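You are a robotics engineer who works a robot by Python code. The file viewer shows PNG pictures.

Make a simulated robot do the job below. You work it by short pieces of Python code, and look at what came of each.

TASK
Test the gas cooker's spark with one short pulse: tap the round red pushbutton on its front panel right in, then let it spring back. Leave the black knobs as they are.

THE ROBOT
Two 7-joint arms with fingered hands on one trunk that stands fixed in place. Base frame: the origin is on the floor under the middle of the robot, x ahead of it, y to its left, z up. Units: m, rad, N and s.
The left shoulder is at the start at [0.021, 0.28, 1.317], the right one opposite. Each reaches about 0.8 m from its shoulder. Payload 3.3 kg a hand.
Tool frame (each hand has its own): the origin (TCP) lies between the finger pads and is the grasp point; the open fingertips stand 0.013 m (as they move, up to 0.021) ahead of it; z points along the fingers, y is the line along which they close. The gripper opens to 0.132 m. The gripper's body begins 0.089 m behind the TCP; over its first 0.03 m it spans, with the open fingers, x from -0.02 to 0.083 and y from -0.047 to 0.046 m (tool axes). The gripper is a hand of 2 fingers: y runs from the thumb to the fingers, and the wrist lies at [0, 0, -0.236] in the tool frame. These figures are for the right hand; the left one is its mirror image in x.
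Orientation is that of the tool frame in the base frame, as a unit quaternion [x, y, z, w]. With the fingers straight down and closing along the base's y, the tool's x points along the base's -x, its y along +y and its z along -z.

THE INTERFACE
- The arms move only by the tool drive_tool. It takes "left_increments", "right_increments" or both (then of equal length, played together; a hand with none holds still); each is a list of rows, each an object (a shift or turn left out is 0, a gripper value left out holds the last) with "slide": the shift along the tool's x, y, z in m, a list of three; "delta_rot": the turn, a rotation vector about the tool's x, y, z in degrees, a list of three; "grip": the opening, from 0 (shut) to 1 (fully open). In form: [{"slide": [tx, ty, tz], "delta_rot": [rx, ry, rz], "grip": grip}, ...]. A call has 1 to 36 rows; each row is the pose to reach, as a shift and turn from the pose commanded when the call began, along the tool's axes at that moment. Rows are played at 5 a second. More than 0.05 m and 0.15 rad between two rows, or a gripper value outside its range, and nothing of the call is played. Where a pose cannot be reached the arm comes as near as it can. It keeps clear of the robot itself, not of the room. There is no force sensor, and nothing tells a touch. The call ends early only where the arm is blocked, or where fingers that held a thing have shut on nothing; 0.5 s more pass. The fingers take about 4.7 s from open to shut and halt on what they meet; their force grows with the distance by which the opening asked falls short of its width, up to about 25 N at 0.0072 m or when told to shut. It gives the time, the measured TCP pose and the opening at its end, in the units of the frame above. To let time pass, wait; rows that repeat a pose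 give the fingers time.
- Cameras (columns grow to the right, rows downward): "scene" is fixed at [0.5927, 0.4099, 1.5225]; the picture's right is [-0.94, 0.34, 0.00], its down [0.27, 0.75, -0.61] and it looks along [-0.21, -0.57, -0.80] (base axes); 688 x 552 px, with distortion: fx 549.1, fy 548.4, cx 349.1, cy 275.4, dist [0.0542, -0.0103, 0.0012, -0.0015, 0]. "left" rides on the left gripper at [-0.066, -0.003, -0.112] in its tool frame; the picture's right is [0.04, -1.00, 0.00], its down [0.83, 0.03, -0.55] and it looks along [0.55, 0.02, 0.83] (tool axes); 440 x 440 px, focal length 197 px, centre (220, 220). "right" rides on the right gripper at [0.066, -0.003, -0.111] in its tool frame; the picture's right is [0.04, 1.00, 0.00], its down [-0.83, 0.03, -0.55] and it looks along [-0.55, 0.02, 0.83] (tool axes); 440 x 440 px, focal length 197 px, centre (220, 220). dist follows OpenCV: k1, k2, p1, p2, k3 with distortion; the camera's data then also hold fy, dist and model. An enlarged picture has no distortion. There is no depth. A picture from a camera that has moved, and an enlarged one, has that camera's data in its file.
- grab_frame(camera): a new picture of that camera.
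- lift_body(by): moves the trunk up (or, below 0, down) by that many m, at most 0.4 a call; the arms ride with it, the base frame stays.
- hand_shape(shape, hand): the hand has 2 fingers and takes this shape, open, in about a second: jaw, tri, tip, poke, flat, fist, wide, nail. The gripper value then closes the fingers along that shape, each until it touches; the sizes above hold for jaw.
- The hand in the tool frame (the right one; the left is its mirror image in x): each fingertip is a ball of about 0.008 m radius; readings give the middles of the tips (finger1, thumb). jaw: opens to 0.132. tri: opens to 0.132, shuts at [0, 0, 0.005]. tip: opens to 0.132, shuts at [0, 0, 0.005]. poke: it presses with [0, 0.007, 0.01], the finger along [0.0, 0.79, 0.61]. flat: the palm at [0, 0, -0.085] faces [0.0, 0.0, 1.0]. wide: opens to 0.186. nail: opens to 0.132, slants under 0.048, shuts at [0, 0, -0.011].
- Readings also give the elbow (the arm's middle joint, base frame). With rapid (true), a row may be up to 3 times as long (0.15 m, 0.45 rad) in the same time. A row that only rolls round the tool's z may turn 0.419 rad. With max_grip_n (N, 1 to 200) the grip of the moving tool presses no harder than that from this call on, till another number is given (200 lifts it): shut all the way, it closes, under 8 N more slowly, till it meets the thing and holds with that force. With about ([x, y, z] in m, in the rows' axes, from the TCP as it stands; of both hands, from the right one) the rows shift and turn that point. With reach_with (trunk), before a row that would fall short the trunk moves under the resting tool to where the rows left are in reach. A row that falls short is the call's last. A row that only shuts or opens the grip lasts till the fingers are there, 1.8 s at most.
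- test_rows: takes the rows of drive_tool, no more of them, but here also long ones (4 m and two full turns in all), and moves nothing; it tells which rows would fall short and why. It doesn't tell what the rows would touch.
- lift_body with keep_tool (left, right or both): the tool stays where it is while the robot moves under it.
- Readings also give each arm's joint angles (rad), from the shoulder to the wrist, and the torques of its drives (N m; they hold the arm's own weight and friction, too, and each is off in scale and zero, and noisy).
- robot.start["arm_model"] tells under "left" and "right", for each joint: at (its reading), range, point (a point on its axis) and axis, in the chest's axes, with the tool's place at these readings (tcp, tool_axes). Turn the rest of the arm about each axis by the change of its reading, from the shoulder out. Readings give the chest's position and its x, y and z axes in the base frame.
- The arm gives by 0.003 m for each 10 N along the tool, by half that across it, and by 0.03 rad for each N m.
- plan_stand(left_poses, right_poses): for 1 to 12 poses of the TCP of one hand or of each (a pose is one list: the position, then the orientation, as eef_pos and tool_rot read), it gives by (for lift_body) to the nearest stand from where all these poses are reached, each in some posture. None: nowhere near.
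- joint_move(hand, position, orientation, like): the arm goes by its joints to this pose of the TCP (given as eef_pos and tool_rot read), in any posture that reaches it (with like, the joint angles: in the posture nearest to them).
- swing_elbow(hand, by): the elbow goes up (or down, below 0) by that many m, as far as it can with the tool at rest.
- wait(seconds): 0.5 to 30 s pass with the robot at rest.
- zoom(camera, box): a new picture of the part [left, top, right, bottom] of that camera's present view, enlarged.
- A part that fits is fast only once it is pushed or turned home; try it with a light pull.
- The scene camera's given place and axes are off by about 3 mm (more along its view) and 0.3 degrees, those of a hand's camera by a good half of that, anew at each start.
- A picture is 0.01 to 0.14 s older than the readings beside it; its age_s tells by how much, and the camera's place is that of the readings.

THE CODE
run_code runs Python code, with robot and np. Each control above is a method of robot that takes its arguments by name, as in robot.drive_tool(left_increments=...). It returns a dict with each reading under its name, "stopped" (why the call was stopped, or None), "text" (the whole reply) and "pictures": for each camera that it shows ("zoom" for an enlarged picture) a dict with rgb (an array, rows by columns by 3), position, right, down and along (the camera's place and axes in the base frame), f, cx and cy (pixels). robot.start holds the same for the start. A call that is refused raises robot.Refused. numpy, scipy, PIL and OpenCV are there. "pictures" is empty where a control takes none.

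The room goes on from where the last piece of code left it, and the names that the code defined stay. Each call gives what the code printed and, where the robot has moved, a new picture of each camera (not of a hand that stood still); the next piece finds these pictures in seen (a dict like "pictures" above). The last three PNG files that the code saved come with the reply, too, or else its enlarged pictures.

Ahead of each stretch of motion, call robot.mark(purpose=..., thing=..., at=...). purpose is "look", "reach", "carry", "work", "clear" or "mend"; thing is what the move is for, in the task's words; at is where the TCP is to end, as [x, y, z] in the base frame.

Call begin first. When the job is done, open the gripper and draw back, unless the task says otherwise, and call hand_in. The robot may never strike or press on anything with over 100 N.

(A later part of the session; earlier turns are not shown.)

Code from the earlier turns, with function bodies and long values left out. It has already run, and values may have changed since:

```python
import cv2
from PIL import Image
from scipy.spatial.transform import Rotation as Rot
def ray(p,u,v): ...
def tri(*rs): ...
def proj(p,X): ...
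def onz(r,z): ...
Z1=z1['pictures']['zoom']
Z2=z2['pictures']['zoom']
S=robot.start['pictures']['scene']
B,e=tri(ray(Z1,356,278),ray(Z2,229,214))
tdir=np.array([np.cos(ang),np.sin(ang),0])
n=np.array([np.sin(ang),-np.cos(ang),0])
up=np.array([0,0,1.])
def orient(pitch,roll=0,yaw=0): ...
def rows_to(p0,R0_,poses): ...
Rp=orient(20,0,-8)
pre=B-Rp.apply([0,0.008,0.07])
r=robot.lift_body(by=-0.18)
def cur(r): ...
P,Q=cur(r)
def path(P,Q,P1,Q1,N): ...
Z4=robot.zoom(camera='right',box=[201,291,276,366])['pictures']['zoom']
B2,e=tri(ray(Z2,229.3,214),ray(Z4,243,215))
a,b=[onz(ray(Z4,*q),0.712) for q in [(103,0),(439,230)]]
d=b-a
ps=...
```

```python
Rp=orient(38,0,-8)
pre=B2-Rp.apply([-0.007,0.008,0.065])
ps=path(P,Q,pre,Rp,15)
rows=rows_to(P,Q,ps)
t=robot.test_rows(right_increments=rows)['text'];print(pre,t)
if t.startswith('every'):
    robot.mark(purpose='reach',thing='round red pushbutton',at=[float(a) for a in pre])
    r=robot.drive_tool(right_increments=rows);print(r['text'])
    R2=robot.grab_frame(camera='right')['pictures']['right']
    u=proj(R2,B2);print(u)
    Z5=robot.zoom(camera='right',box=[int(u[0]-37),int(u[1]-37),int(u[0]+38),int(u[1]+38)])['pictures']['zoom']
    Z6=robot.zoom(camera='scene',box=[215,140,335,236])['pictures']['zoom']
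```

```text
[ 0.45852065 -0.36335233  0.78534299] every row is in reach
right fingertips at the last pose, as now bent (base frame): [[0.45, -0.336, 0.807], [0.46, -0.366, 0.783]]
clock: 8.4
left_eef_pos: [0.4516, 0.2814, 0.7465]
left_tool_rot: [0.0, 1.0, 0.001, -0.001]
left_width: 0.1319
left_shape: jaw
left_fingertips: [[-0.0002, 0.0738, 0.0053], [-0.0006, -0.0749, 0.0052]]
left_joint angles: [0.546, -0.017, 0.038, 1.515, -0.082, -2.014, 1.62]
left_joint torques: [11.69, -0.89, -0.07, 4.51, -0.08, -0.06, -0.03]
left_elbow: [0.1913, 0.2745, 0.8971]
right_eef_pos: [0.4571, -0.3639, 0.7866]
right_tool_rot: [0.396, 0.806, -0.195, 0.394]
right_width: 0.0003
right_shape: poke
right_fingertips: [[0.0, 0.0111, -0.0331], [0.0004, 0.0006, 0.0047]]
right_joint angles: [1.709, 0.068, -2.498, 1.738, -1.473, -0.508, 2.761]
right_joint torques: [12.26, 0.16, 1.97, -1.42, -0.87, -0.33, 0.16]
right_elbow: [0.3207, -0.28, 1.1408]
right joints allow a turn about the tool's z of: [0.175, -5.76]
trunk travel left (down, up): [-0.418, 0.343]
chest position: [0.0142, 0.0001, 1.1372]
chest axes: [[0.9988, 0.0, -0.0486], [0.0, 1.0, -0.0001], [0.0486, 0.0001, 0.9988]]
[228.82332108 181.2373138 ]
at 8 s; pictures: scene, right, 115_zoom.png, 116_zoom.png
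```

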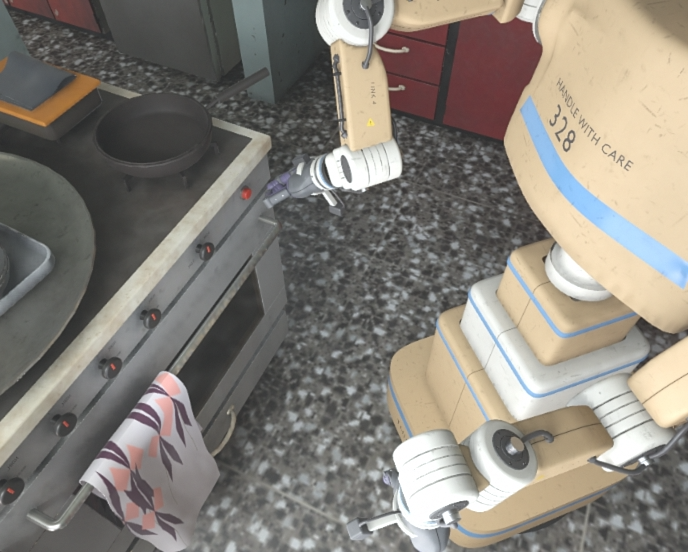

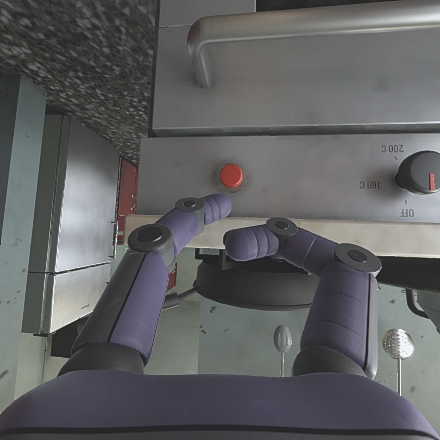

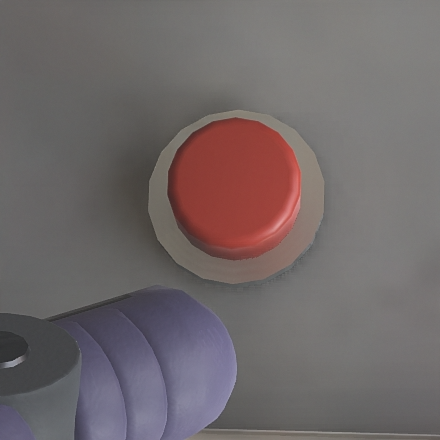

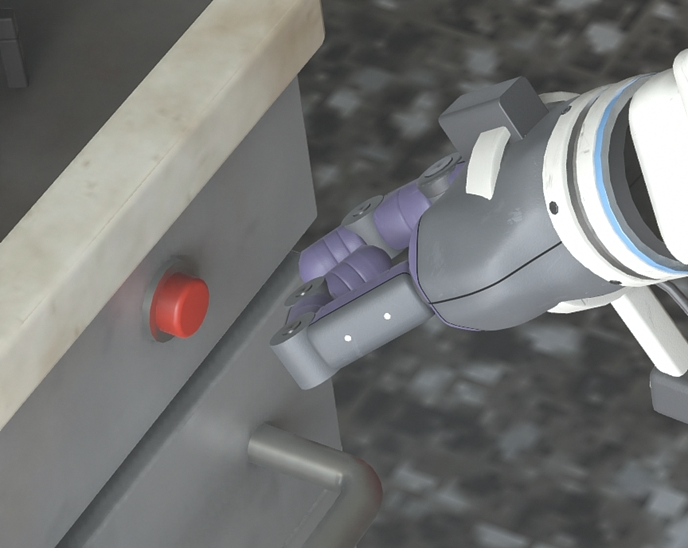

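```python
obs=[(Z2,229.3,214),(Z4,243,215),(Z5,234.5,183)]
B3,e=tri(*[ray(*o) for o in obs]);print(B3,e)
print(tri(ray(*obs[1]),ray(*obs[2])),tri(ray(*obs[0]),ray(*obs[2])),tri(ray(Z1,357.5,279),ray(*obs[2])))
P,Q=cur(r);tipc=np.array(r['right_fingertips'][1])
print('tip',P+Q.apply(tipc),proj(Z5,P+Q.apply(tipc)),proj(Z6,P+Q.apply(tipc)),proj(Z6,B3))
for Z,w in ((Z5,134),(Z4,104),(Z2,59)):
    print('dia',w/Z['f']*((B3-Z['position'])@Z['along']))
bez,e=tri(ray(Z2,210.3,225.5),ray(Z4,213,228),ray(Z5,236.5,197));print(bez,e,(bez-B3)@n,(bez-B3)@tdir,(bez-B3)[2])
def circ(Z,C,rad): return np.array([proj(Z,C+rad*(np.cos(a)*tdir+np.sin(a)*up)) for a in np.linspace(0,2*np.pi,40)])
ims=[]
for Z in (Z2,Z4,Z5,Z6):
    c=proj(Z,B3);im=Z['rgb'].copy()
    for C,rad in ((B3,0.011),(B3+n*0.0095,0.011),(B3+n*0.0095,0.015)):
        for u in circ(Z,C,rad): cv2.circle(im,(int(round(u[0])),int(round(u[1]))),0,(0,255,0),-1)
    x,y=int(c[0]),int(c[1]);ims.append(cv2.resize(im[y-110:y+110,x-110:x+110],None,fx=2.3,fy=2.3,interpolation=cv2.INTER_CUBIC))
Image.fromarray(np.vstack([np.hstack(ims[:2]),np.hstack(ims[2:])])).save('a.png')
```

```text
[ 0.50201532 -0.40201003  0.74657419] [np.float64(0.00032179750623362465), np.float64(0.002218596520874697), np.float64(0.00233367308731341)]
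(array([ 0.50165548, -0.40173563,  0.74667025]), [np.float64(0.002263701322534127), np.float64(0.002263701322534087)]) (array([ 0.50232124, -0.40253176,  0.74489286]), [np.float64(0.0010834191757364698), np.float64(0.0010834191757363503)]) (array([ 0.50740687, -0.41069628,  0.74209701]), [np.float64(0.0011407730914457283), np.float64(0.0011407730914457317)])
tip [ 0.45968494 -0.36628481  0.78339988] [168.29618235 369.31372612] [345.23697386 275.66493558] [212.32564544 314.73298777]
dia 0.02213017090060612
dia 0.02394042827445736
dia 0.02115567512462638
[ 0.50807687 -0.40835359  0.74633601] [np.float64(0.0003181371782113791), np.float64(0.0023584224283197826), np.float64(0.0023087767610510315)] 0.008769662015508299 -0.0002759506262710416 -0.00023817985869212244
at 8 s; pictures: a.png
```

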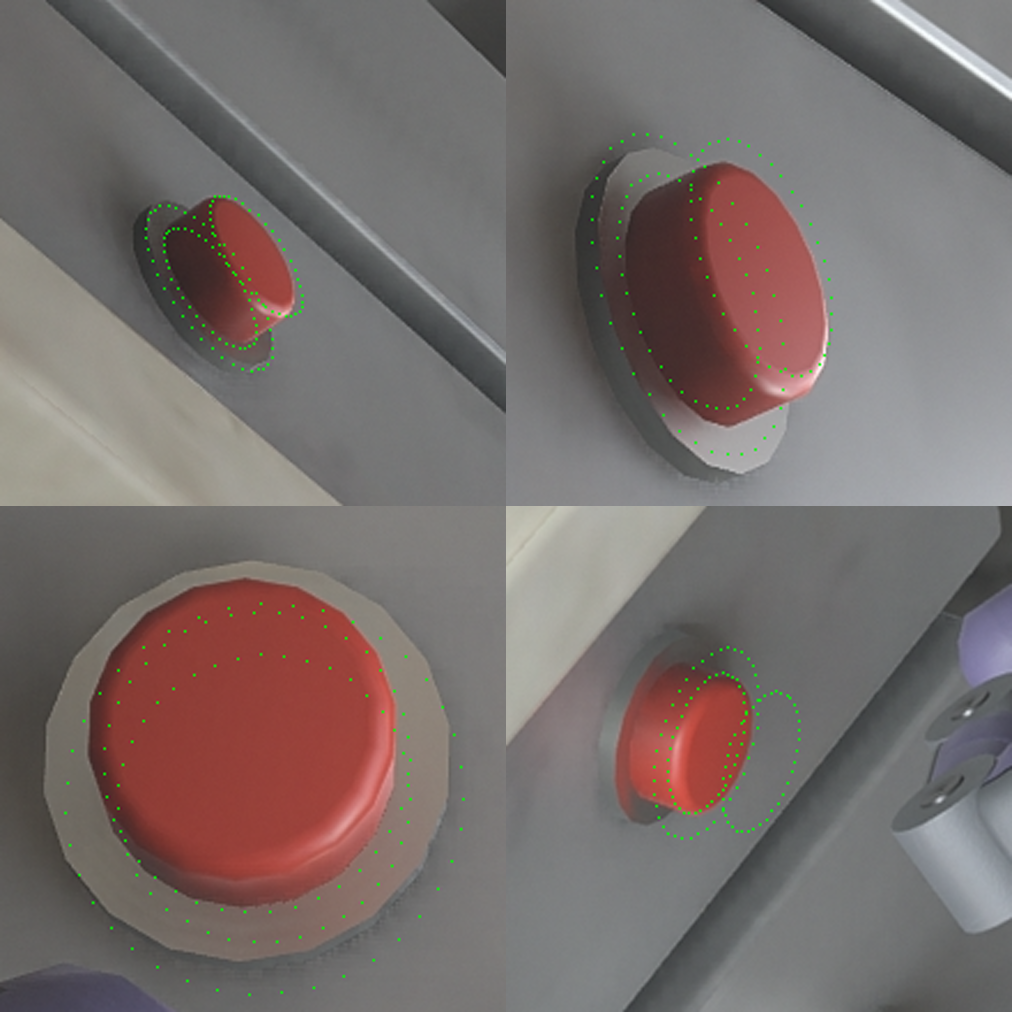

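```python
o,d=ray(Z5,234.5,187);B4=o+d*((B3-o)@n)/(d@n);print(B4)
goal=B4-n*(0.008+0.010)-Rp.apply(tipc)
# rows start from the commanded pose; keep the orientation
ps=path(P,Q,goal,Q,6)
rows=rows_to(P,Q,ps)
t=robot.test_rows(right_increments=rows+rows_to(P,Q,[(goal+n*0.022,Q)]))['text'];print(goal,t)
if t.startswith('every'):
    robot.mark(purpose='reach',thing='round red pushbutton',at=[float(a) for a in goal])
    r=robot.drive_tool(right_increments=rows);print(r['text'])
    Z7=robot.zoom(camera='right',box=[180,175,270,265])['pictures']['zoom']
    Z8=robot.zoom(camera='scene',box=[215,140,335,236])['pictures']['zoom']
```

```text
[ 0.50136802 -0.40266873  0.74499448]
[ 0.48594877 -0.38767469  0.74820329] every row is in reach
right fingertips at the last pose, as now bent (base frame): [[0.495, -0.375, 0.768], [0.504, -0.405, 0.745]]
clock: 10.0
left_eef_pos: [0.4517, 0.2811, 0.7466]
left_tool_rot: [0.0, 1.0, 0.002, -0.001]
left_width: 0.1319
left_shape: jaw
left_fingertips: [[-0.0002, 0.0738, 0.0053], [-0.0006, -0.0749, 0.0052]]
left_joint angles: [0.546, -0.017, 0.038, 1.517, -0.082, -2.016, 1.62]
left_joint torques: [11.47, -0.73, -0.21, 4.28, -0.04, -0.04, -0.01]
left_elbow: [0.1931, 0.2757, 0.8962]
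right_eef_pos: [0.4864, -0.3871, 0.7472]
right_tool_rot: [0.397, 0.806, -0.196, 0.393]
right_width: 0.0003
right_shape: poke
right_fingertips: [[0.0, 0.0111, -0.0331], [0.0004, 0.0006, 0.0047]]
right_joint angles: [1.597, 0.133, -2.508, 1.496, -1.33, -0.592, 2.519]
right_joint torques: [12.6, -0.62, 1.63, -1.78, -0.59, -0.46, 0.14]
right_elbow: [0.321, -0.3032, 1.1095]
right joints allow a turn about the tool's z of: [0.524, -5.411]
trunk travel left (down, up): [-0.418, 0.343]
chest position: [0.0144, -0.0003, 1.1369]
chest axes: [[0.9988, 0.0, -0.0488], [0.0, 1.0, 0.0002], [0.0488, -0.0002, 0.9988]]
at 10 s; pictures: scene, right, 120_zoom.png, 121_zoom.png
```

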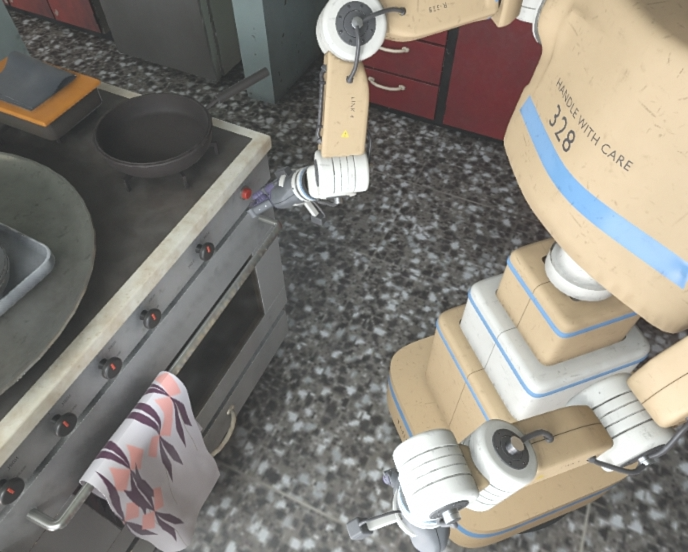

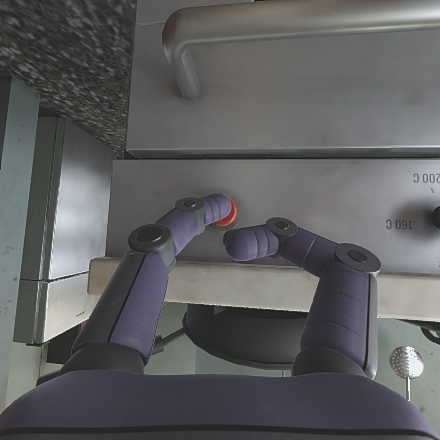

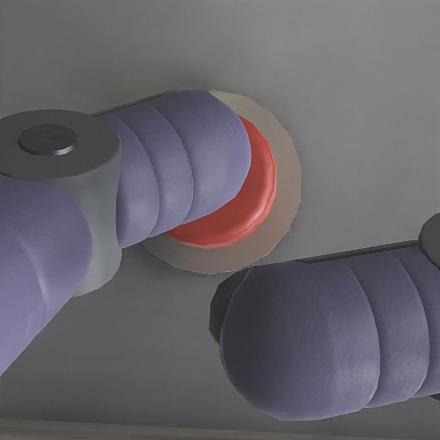

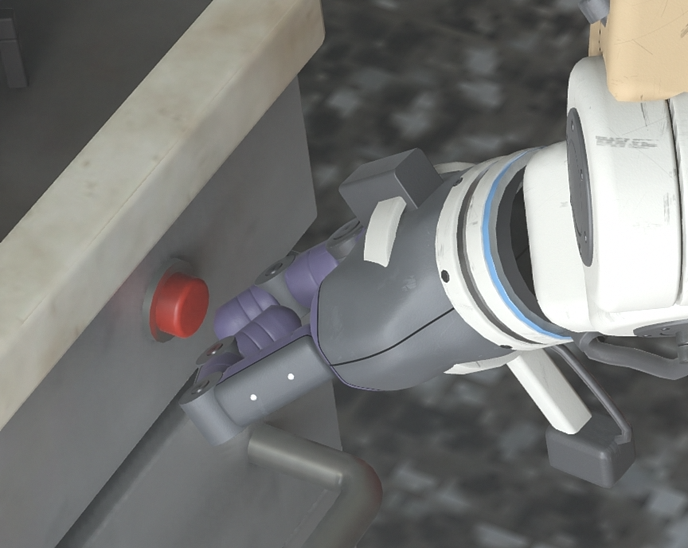

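```python
P,Q=cur(r);T=P+Q.apply(tipc)
print('tip',T,proj(Z7,T),proj(Z8,T),'btn',proj(Z7,B4),proj(Z7,B4+n*0.009),proj(Z8,B4))
o,d=ray(Z7,210,182);bz=o+d*((B4+n*0.009-o)@n)/(d@n);print('bezel rel tip (n,t,up)',(bz-T)@n,(bz-T)@tdir,(bz-T)[2])
for Z,w in ((Z7,184),(Z5,176)): print('bezel dia',w/Z['f']*((bz-Z['position'])@Z['along']))
print('scene px per mm n,t,up',[(proj(Z8,T+v*0.001)-proj(Z8,T)).round(2) for v in (n,tdir,up)])
im=cv2.resize(Z8['rgb'][240:380,135:295],None,fx=6,fy=6,interpolation=cv2.INTER_CUBIC)
Image.fromarray(np.clip(im*1.3,0,255).astype(np.uint8)).save('a.png')
```

```text
tip [ 0.48897182 -0.38949211  0.74399476] [200.04217524 137.4544433 ] [258.47692357 334.77197396] btn [208.02129849 162.5911712 ] [213.54429354 170.07918438] [214.30102033 316.29315897]
bezel rel tip (n,t,up) 0.027077203592645146 -0.0012250059877316804 0.0030121993372207445
bezel dia 0.03055814278341113
bezel dia 0.030443487046495972
scene px per mm n,t,up [array([-2.49, -0.84]), array([-1.44,  1.85]), array([-0.37, -2.05])]
at 10 s; pictures: a.png
```

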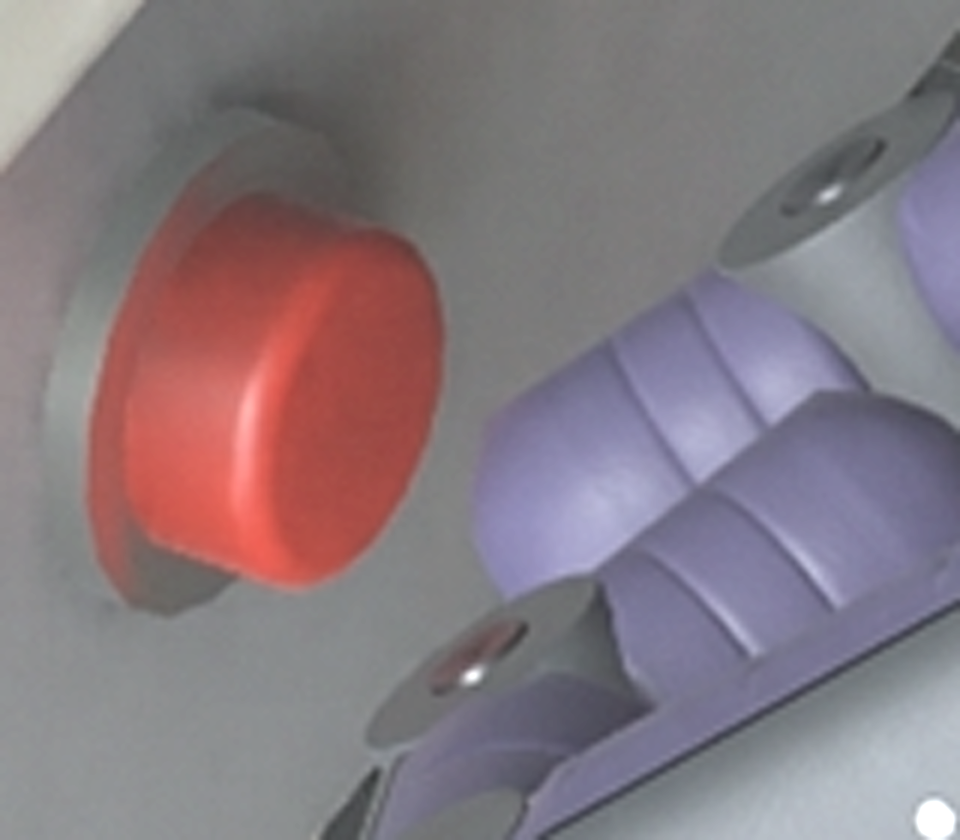

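```python
off=up*0.0012-tdir*0.0005
tap=[(P+off+n*s/1000,Q) for s in (5,12,21.5,21.5,8,-4,-10)]
rows=rows_to(P,Q,tap)
t=robot.test_rows(right_increments=rows)['text'];print(t)
if t.startswith('every'):
    robot.mark(purpose='work',thing='round red pushbutton',at=[float(a) for a in tap[2][0]])
    r=robot.drive_tool(right_increments=rows)
    P1,Q1=cur(r)
    if (P1-P)@n>0.003:
        print('ended early',r['text'])
        r=robot.drive_tool(right_increments=rows_to(P1,Q1,[(P1-n*0.02,Q1),(P1-n*0.03,Q1)]))
    print(r['stopped'],r['text'])
    Z9=robot.zoom(camera='scene',box=[215,140,335,236])['pictures']['zoom']
    Z10=robot.zoom(camera='right',box=[180,175,270,265])['pictures']['zoom']
```

```text
every row is in reach
right fingertips at the last pose, as now bent (base frame): [[0.472, -0.353, 0.77], [0.481, -0.383, 0.746]]
None clock: 11.9
left_eef_pos: [0.4516, 0.2813, 0.7464]
left_tool_rot: [0.0, 1.0, 0.002, -0.001]
left_width: 0.1319
left_shape: jaw
left_fingertips: [[-0.0002, 0.0738, 0.0053], [-0.0006, -0.0749, 0.0052]]
left_joint angles: [0.546, -0.017, 0.038, 1.517, -0.082, -2.016, 1.62]
left_joint torques: [11.67, -0.8, -0.06, 4.44, -0.04, -0.07, -0.05]
left_elbow: [0.1931, 0.2757, 0.8962]
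right_eef_pos: [0.4775, -0.3798, 0.7501]
right_tool_rot: [0.396, 0.806, -0.195, 0.394]
right_width: 0.0003
right_shape: poke
right_fingertips: [[0.0, 0.0111, -0.0331], [0.0004, 0.0006, 0.0047]]
right_joint angles: [1.559, 0.171, -2.402, 1.515, -1.433, -0.658, 2.531]
right_joint torques: [12.04, -0.82, 2.28, -1.52, -0.75, -0.33, 0.16]
right_elbow: [0.3219, -0.3097, 1.0986]
right joints allow a turn about the tool's z of: [0.524, -5.585]
trunk travel left (down, up): [-0.418, 0.343]
chest position: [0.0144, -0.0002, 1.1368]
chest axes: [[0.9988, 0.0, -0.0489], [0.0, 1.0, 0.0], [0.0489, 0.0, 0.9988]]
at 12 s; pictures: scene, right, 125_zoom.png, 126_zoom.png
```

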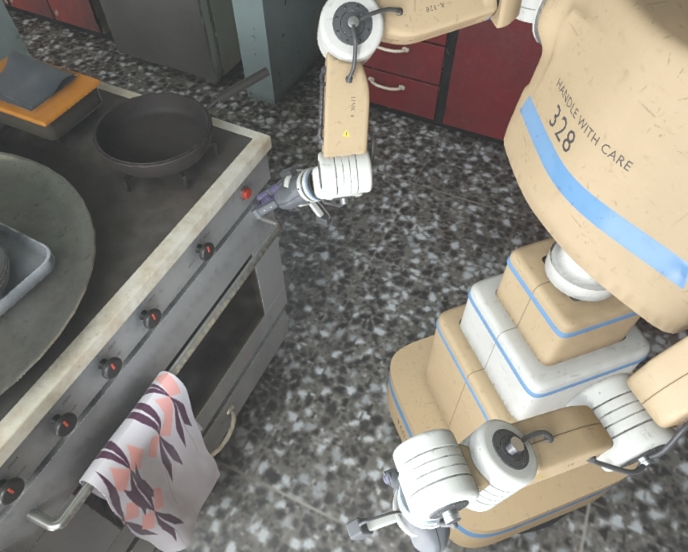

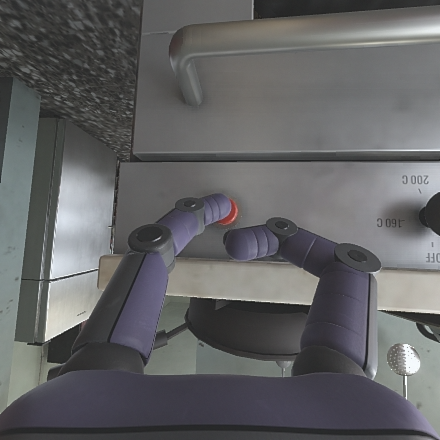

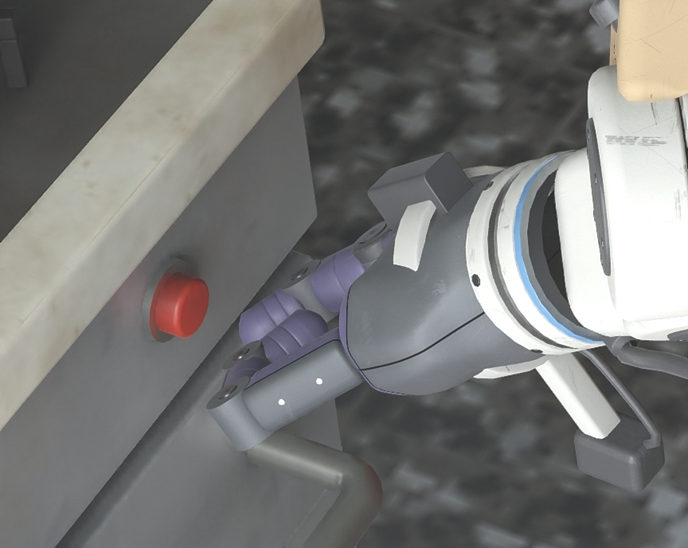

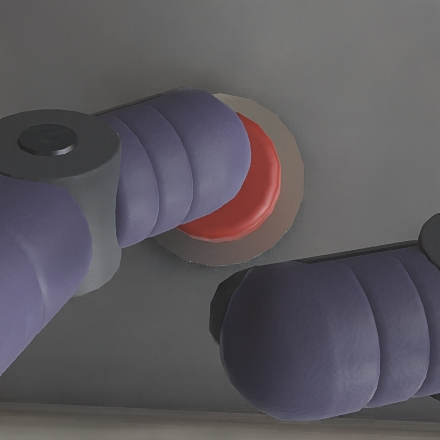

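```python
P,Q=cur(r)
end=B4-n*0.16+up*0.06;Re=orient(65,0,0)
rows=rows_to(P,Q,path(P,Q,end,Re,9))
t=robot.test_rows(right_increments=rows)['text'];print(end,t)
if t.startswith('every'):
    robot.mark(purpose='clear',thing='round red pushbutton',at=[float(a) for a in end])
    r=robot.drive_tool(right_increments=rows);print(r['stopped'])
    r=robot.hand_shape(shape='jaw',hand='right');print(r['text'])
    F=robot.grab_frame(camera='scene')['pictures']['scene']
    Image.fromarray(np.hstack([S['rgb'][60:540,:300],F['rgb'][60:540,:300]])).resize((1200,960),Image.BICUBIC).save('a.png')
```

```text
[ 0.38724794 -0.29052325  0.80499448] every row is in reach
right fingertips at the last pose, as now bent (base frame): [[0.386, -0.273, 0.834], [0.39, -0.292, 0.8]]
None
clock: 14.9
left_eef_pos: [0.4516, 0.2812, 0.7465]
left_tool_rot: [0.0, 1.0, 0.002, -0.001]
left_width: 0.1319
left_shape: jaw
left_fingertips: [[-0.0002, 0.0738, 0.0053], [-0.0006, -0.0749, 0.0052]]
left_joint angles: [0.546, -0.017, 0.038, 1.515, -0.082, -2.016, 1.62]
left_joint torques: [11.68, -0.78, -0.07, 4.46, -0.04, -0.07, -0.03]
left_elbow: [0.1931, 0.2757, 0.8962]
right_eef_pos: [0.3885, -0.2904, 0.8034]
right_tool_rot: [0.371, 0.903, -0.079, 0.202]
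right_width: 0.1308
right_shape: jaw
right_fingertips: [[-0.0004, 0.0728, 0.0056], [0.001, -0.0734, 0.0047]]
right_joint angles: [1.923, 0.347, -2.251, 2.126, -1.281, -0.314, 2.506]
right_joint torques: [10.96, -0.84, 3.29, -1.37, -0.3, -0.19, 0.11]
right_elbow: [0.3031, -0.359, 1.2053]
trunk travel left (down, up): [-0.418, 0.343]
chest position: [0.0141, -0.0003, 1.1367]
chest axes: [[0.9988, 0.0, -0.0486], [0.0, 1.0, 0.0001], [0.0486, -0.0001, 0.9988]]
at 15 s; pictures: scene, right, a.png
```

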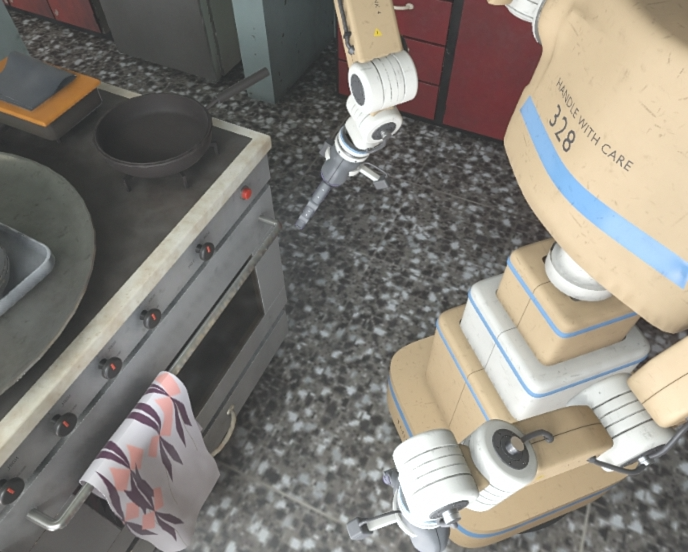

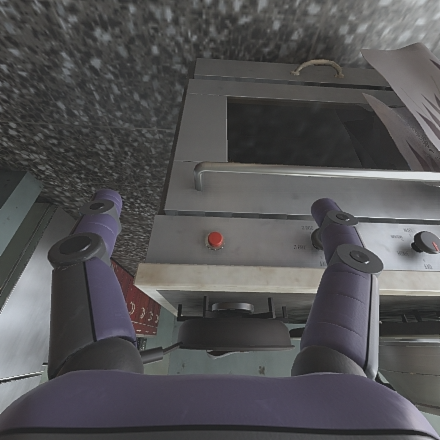

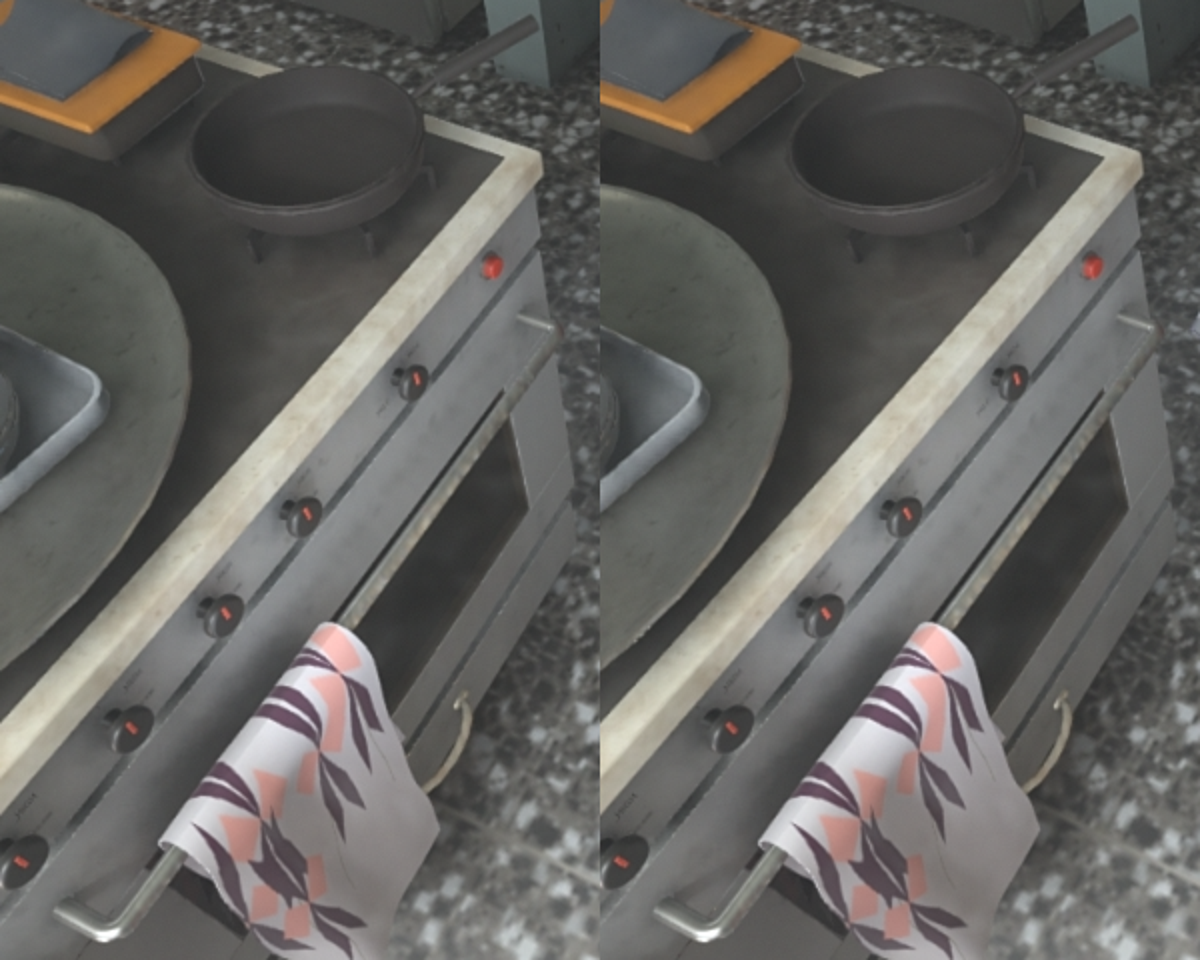

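Request:
hand_in()

```text
Handed in.
```

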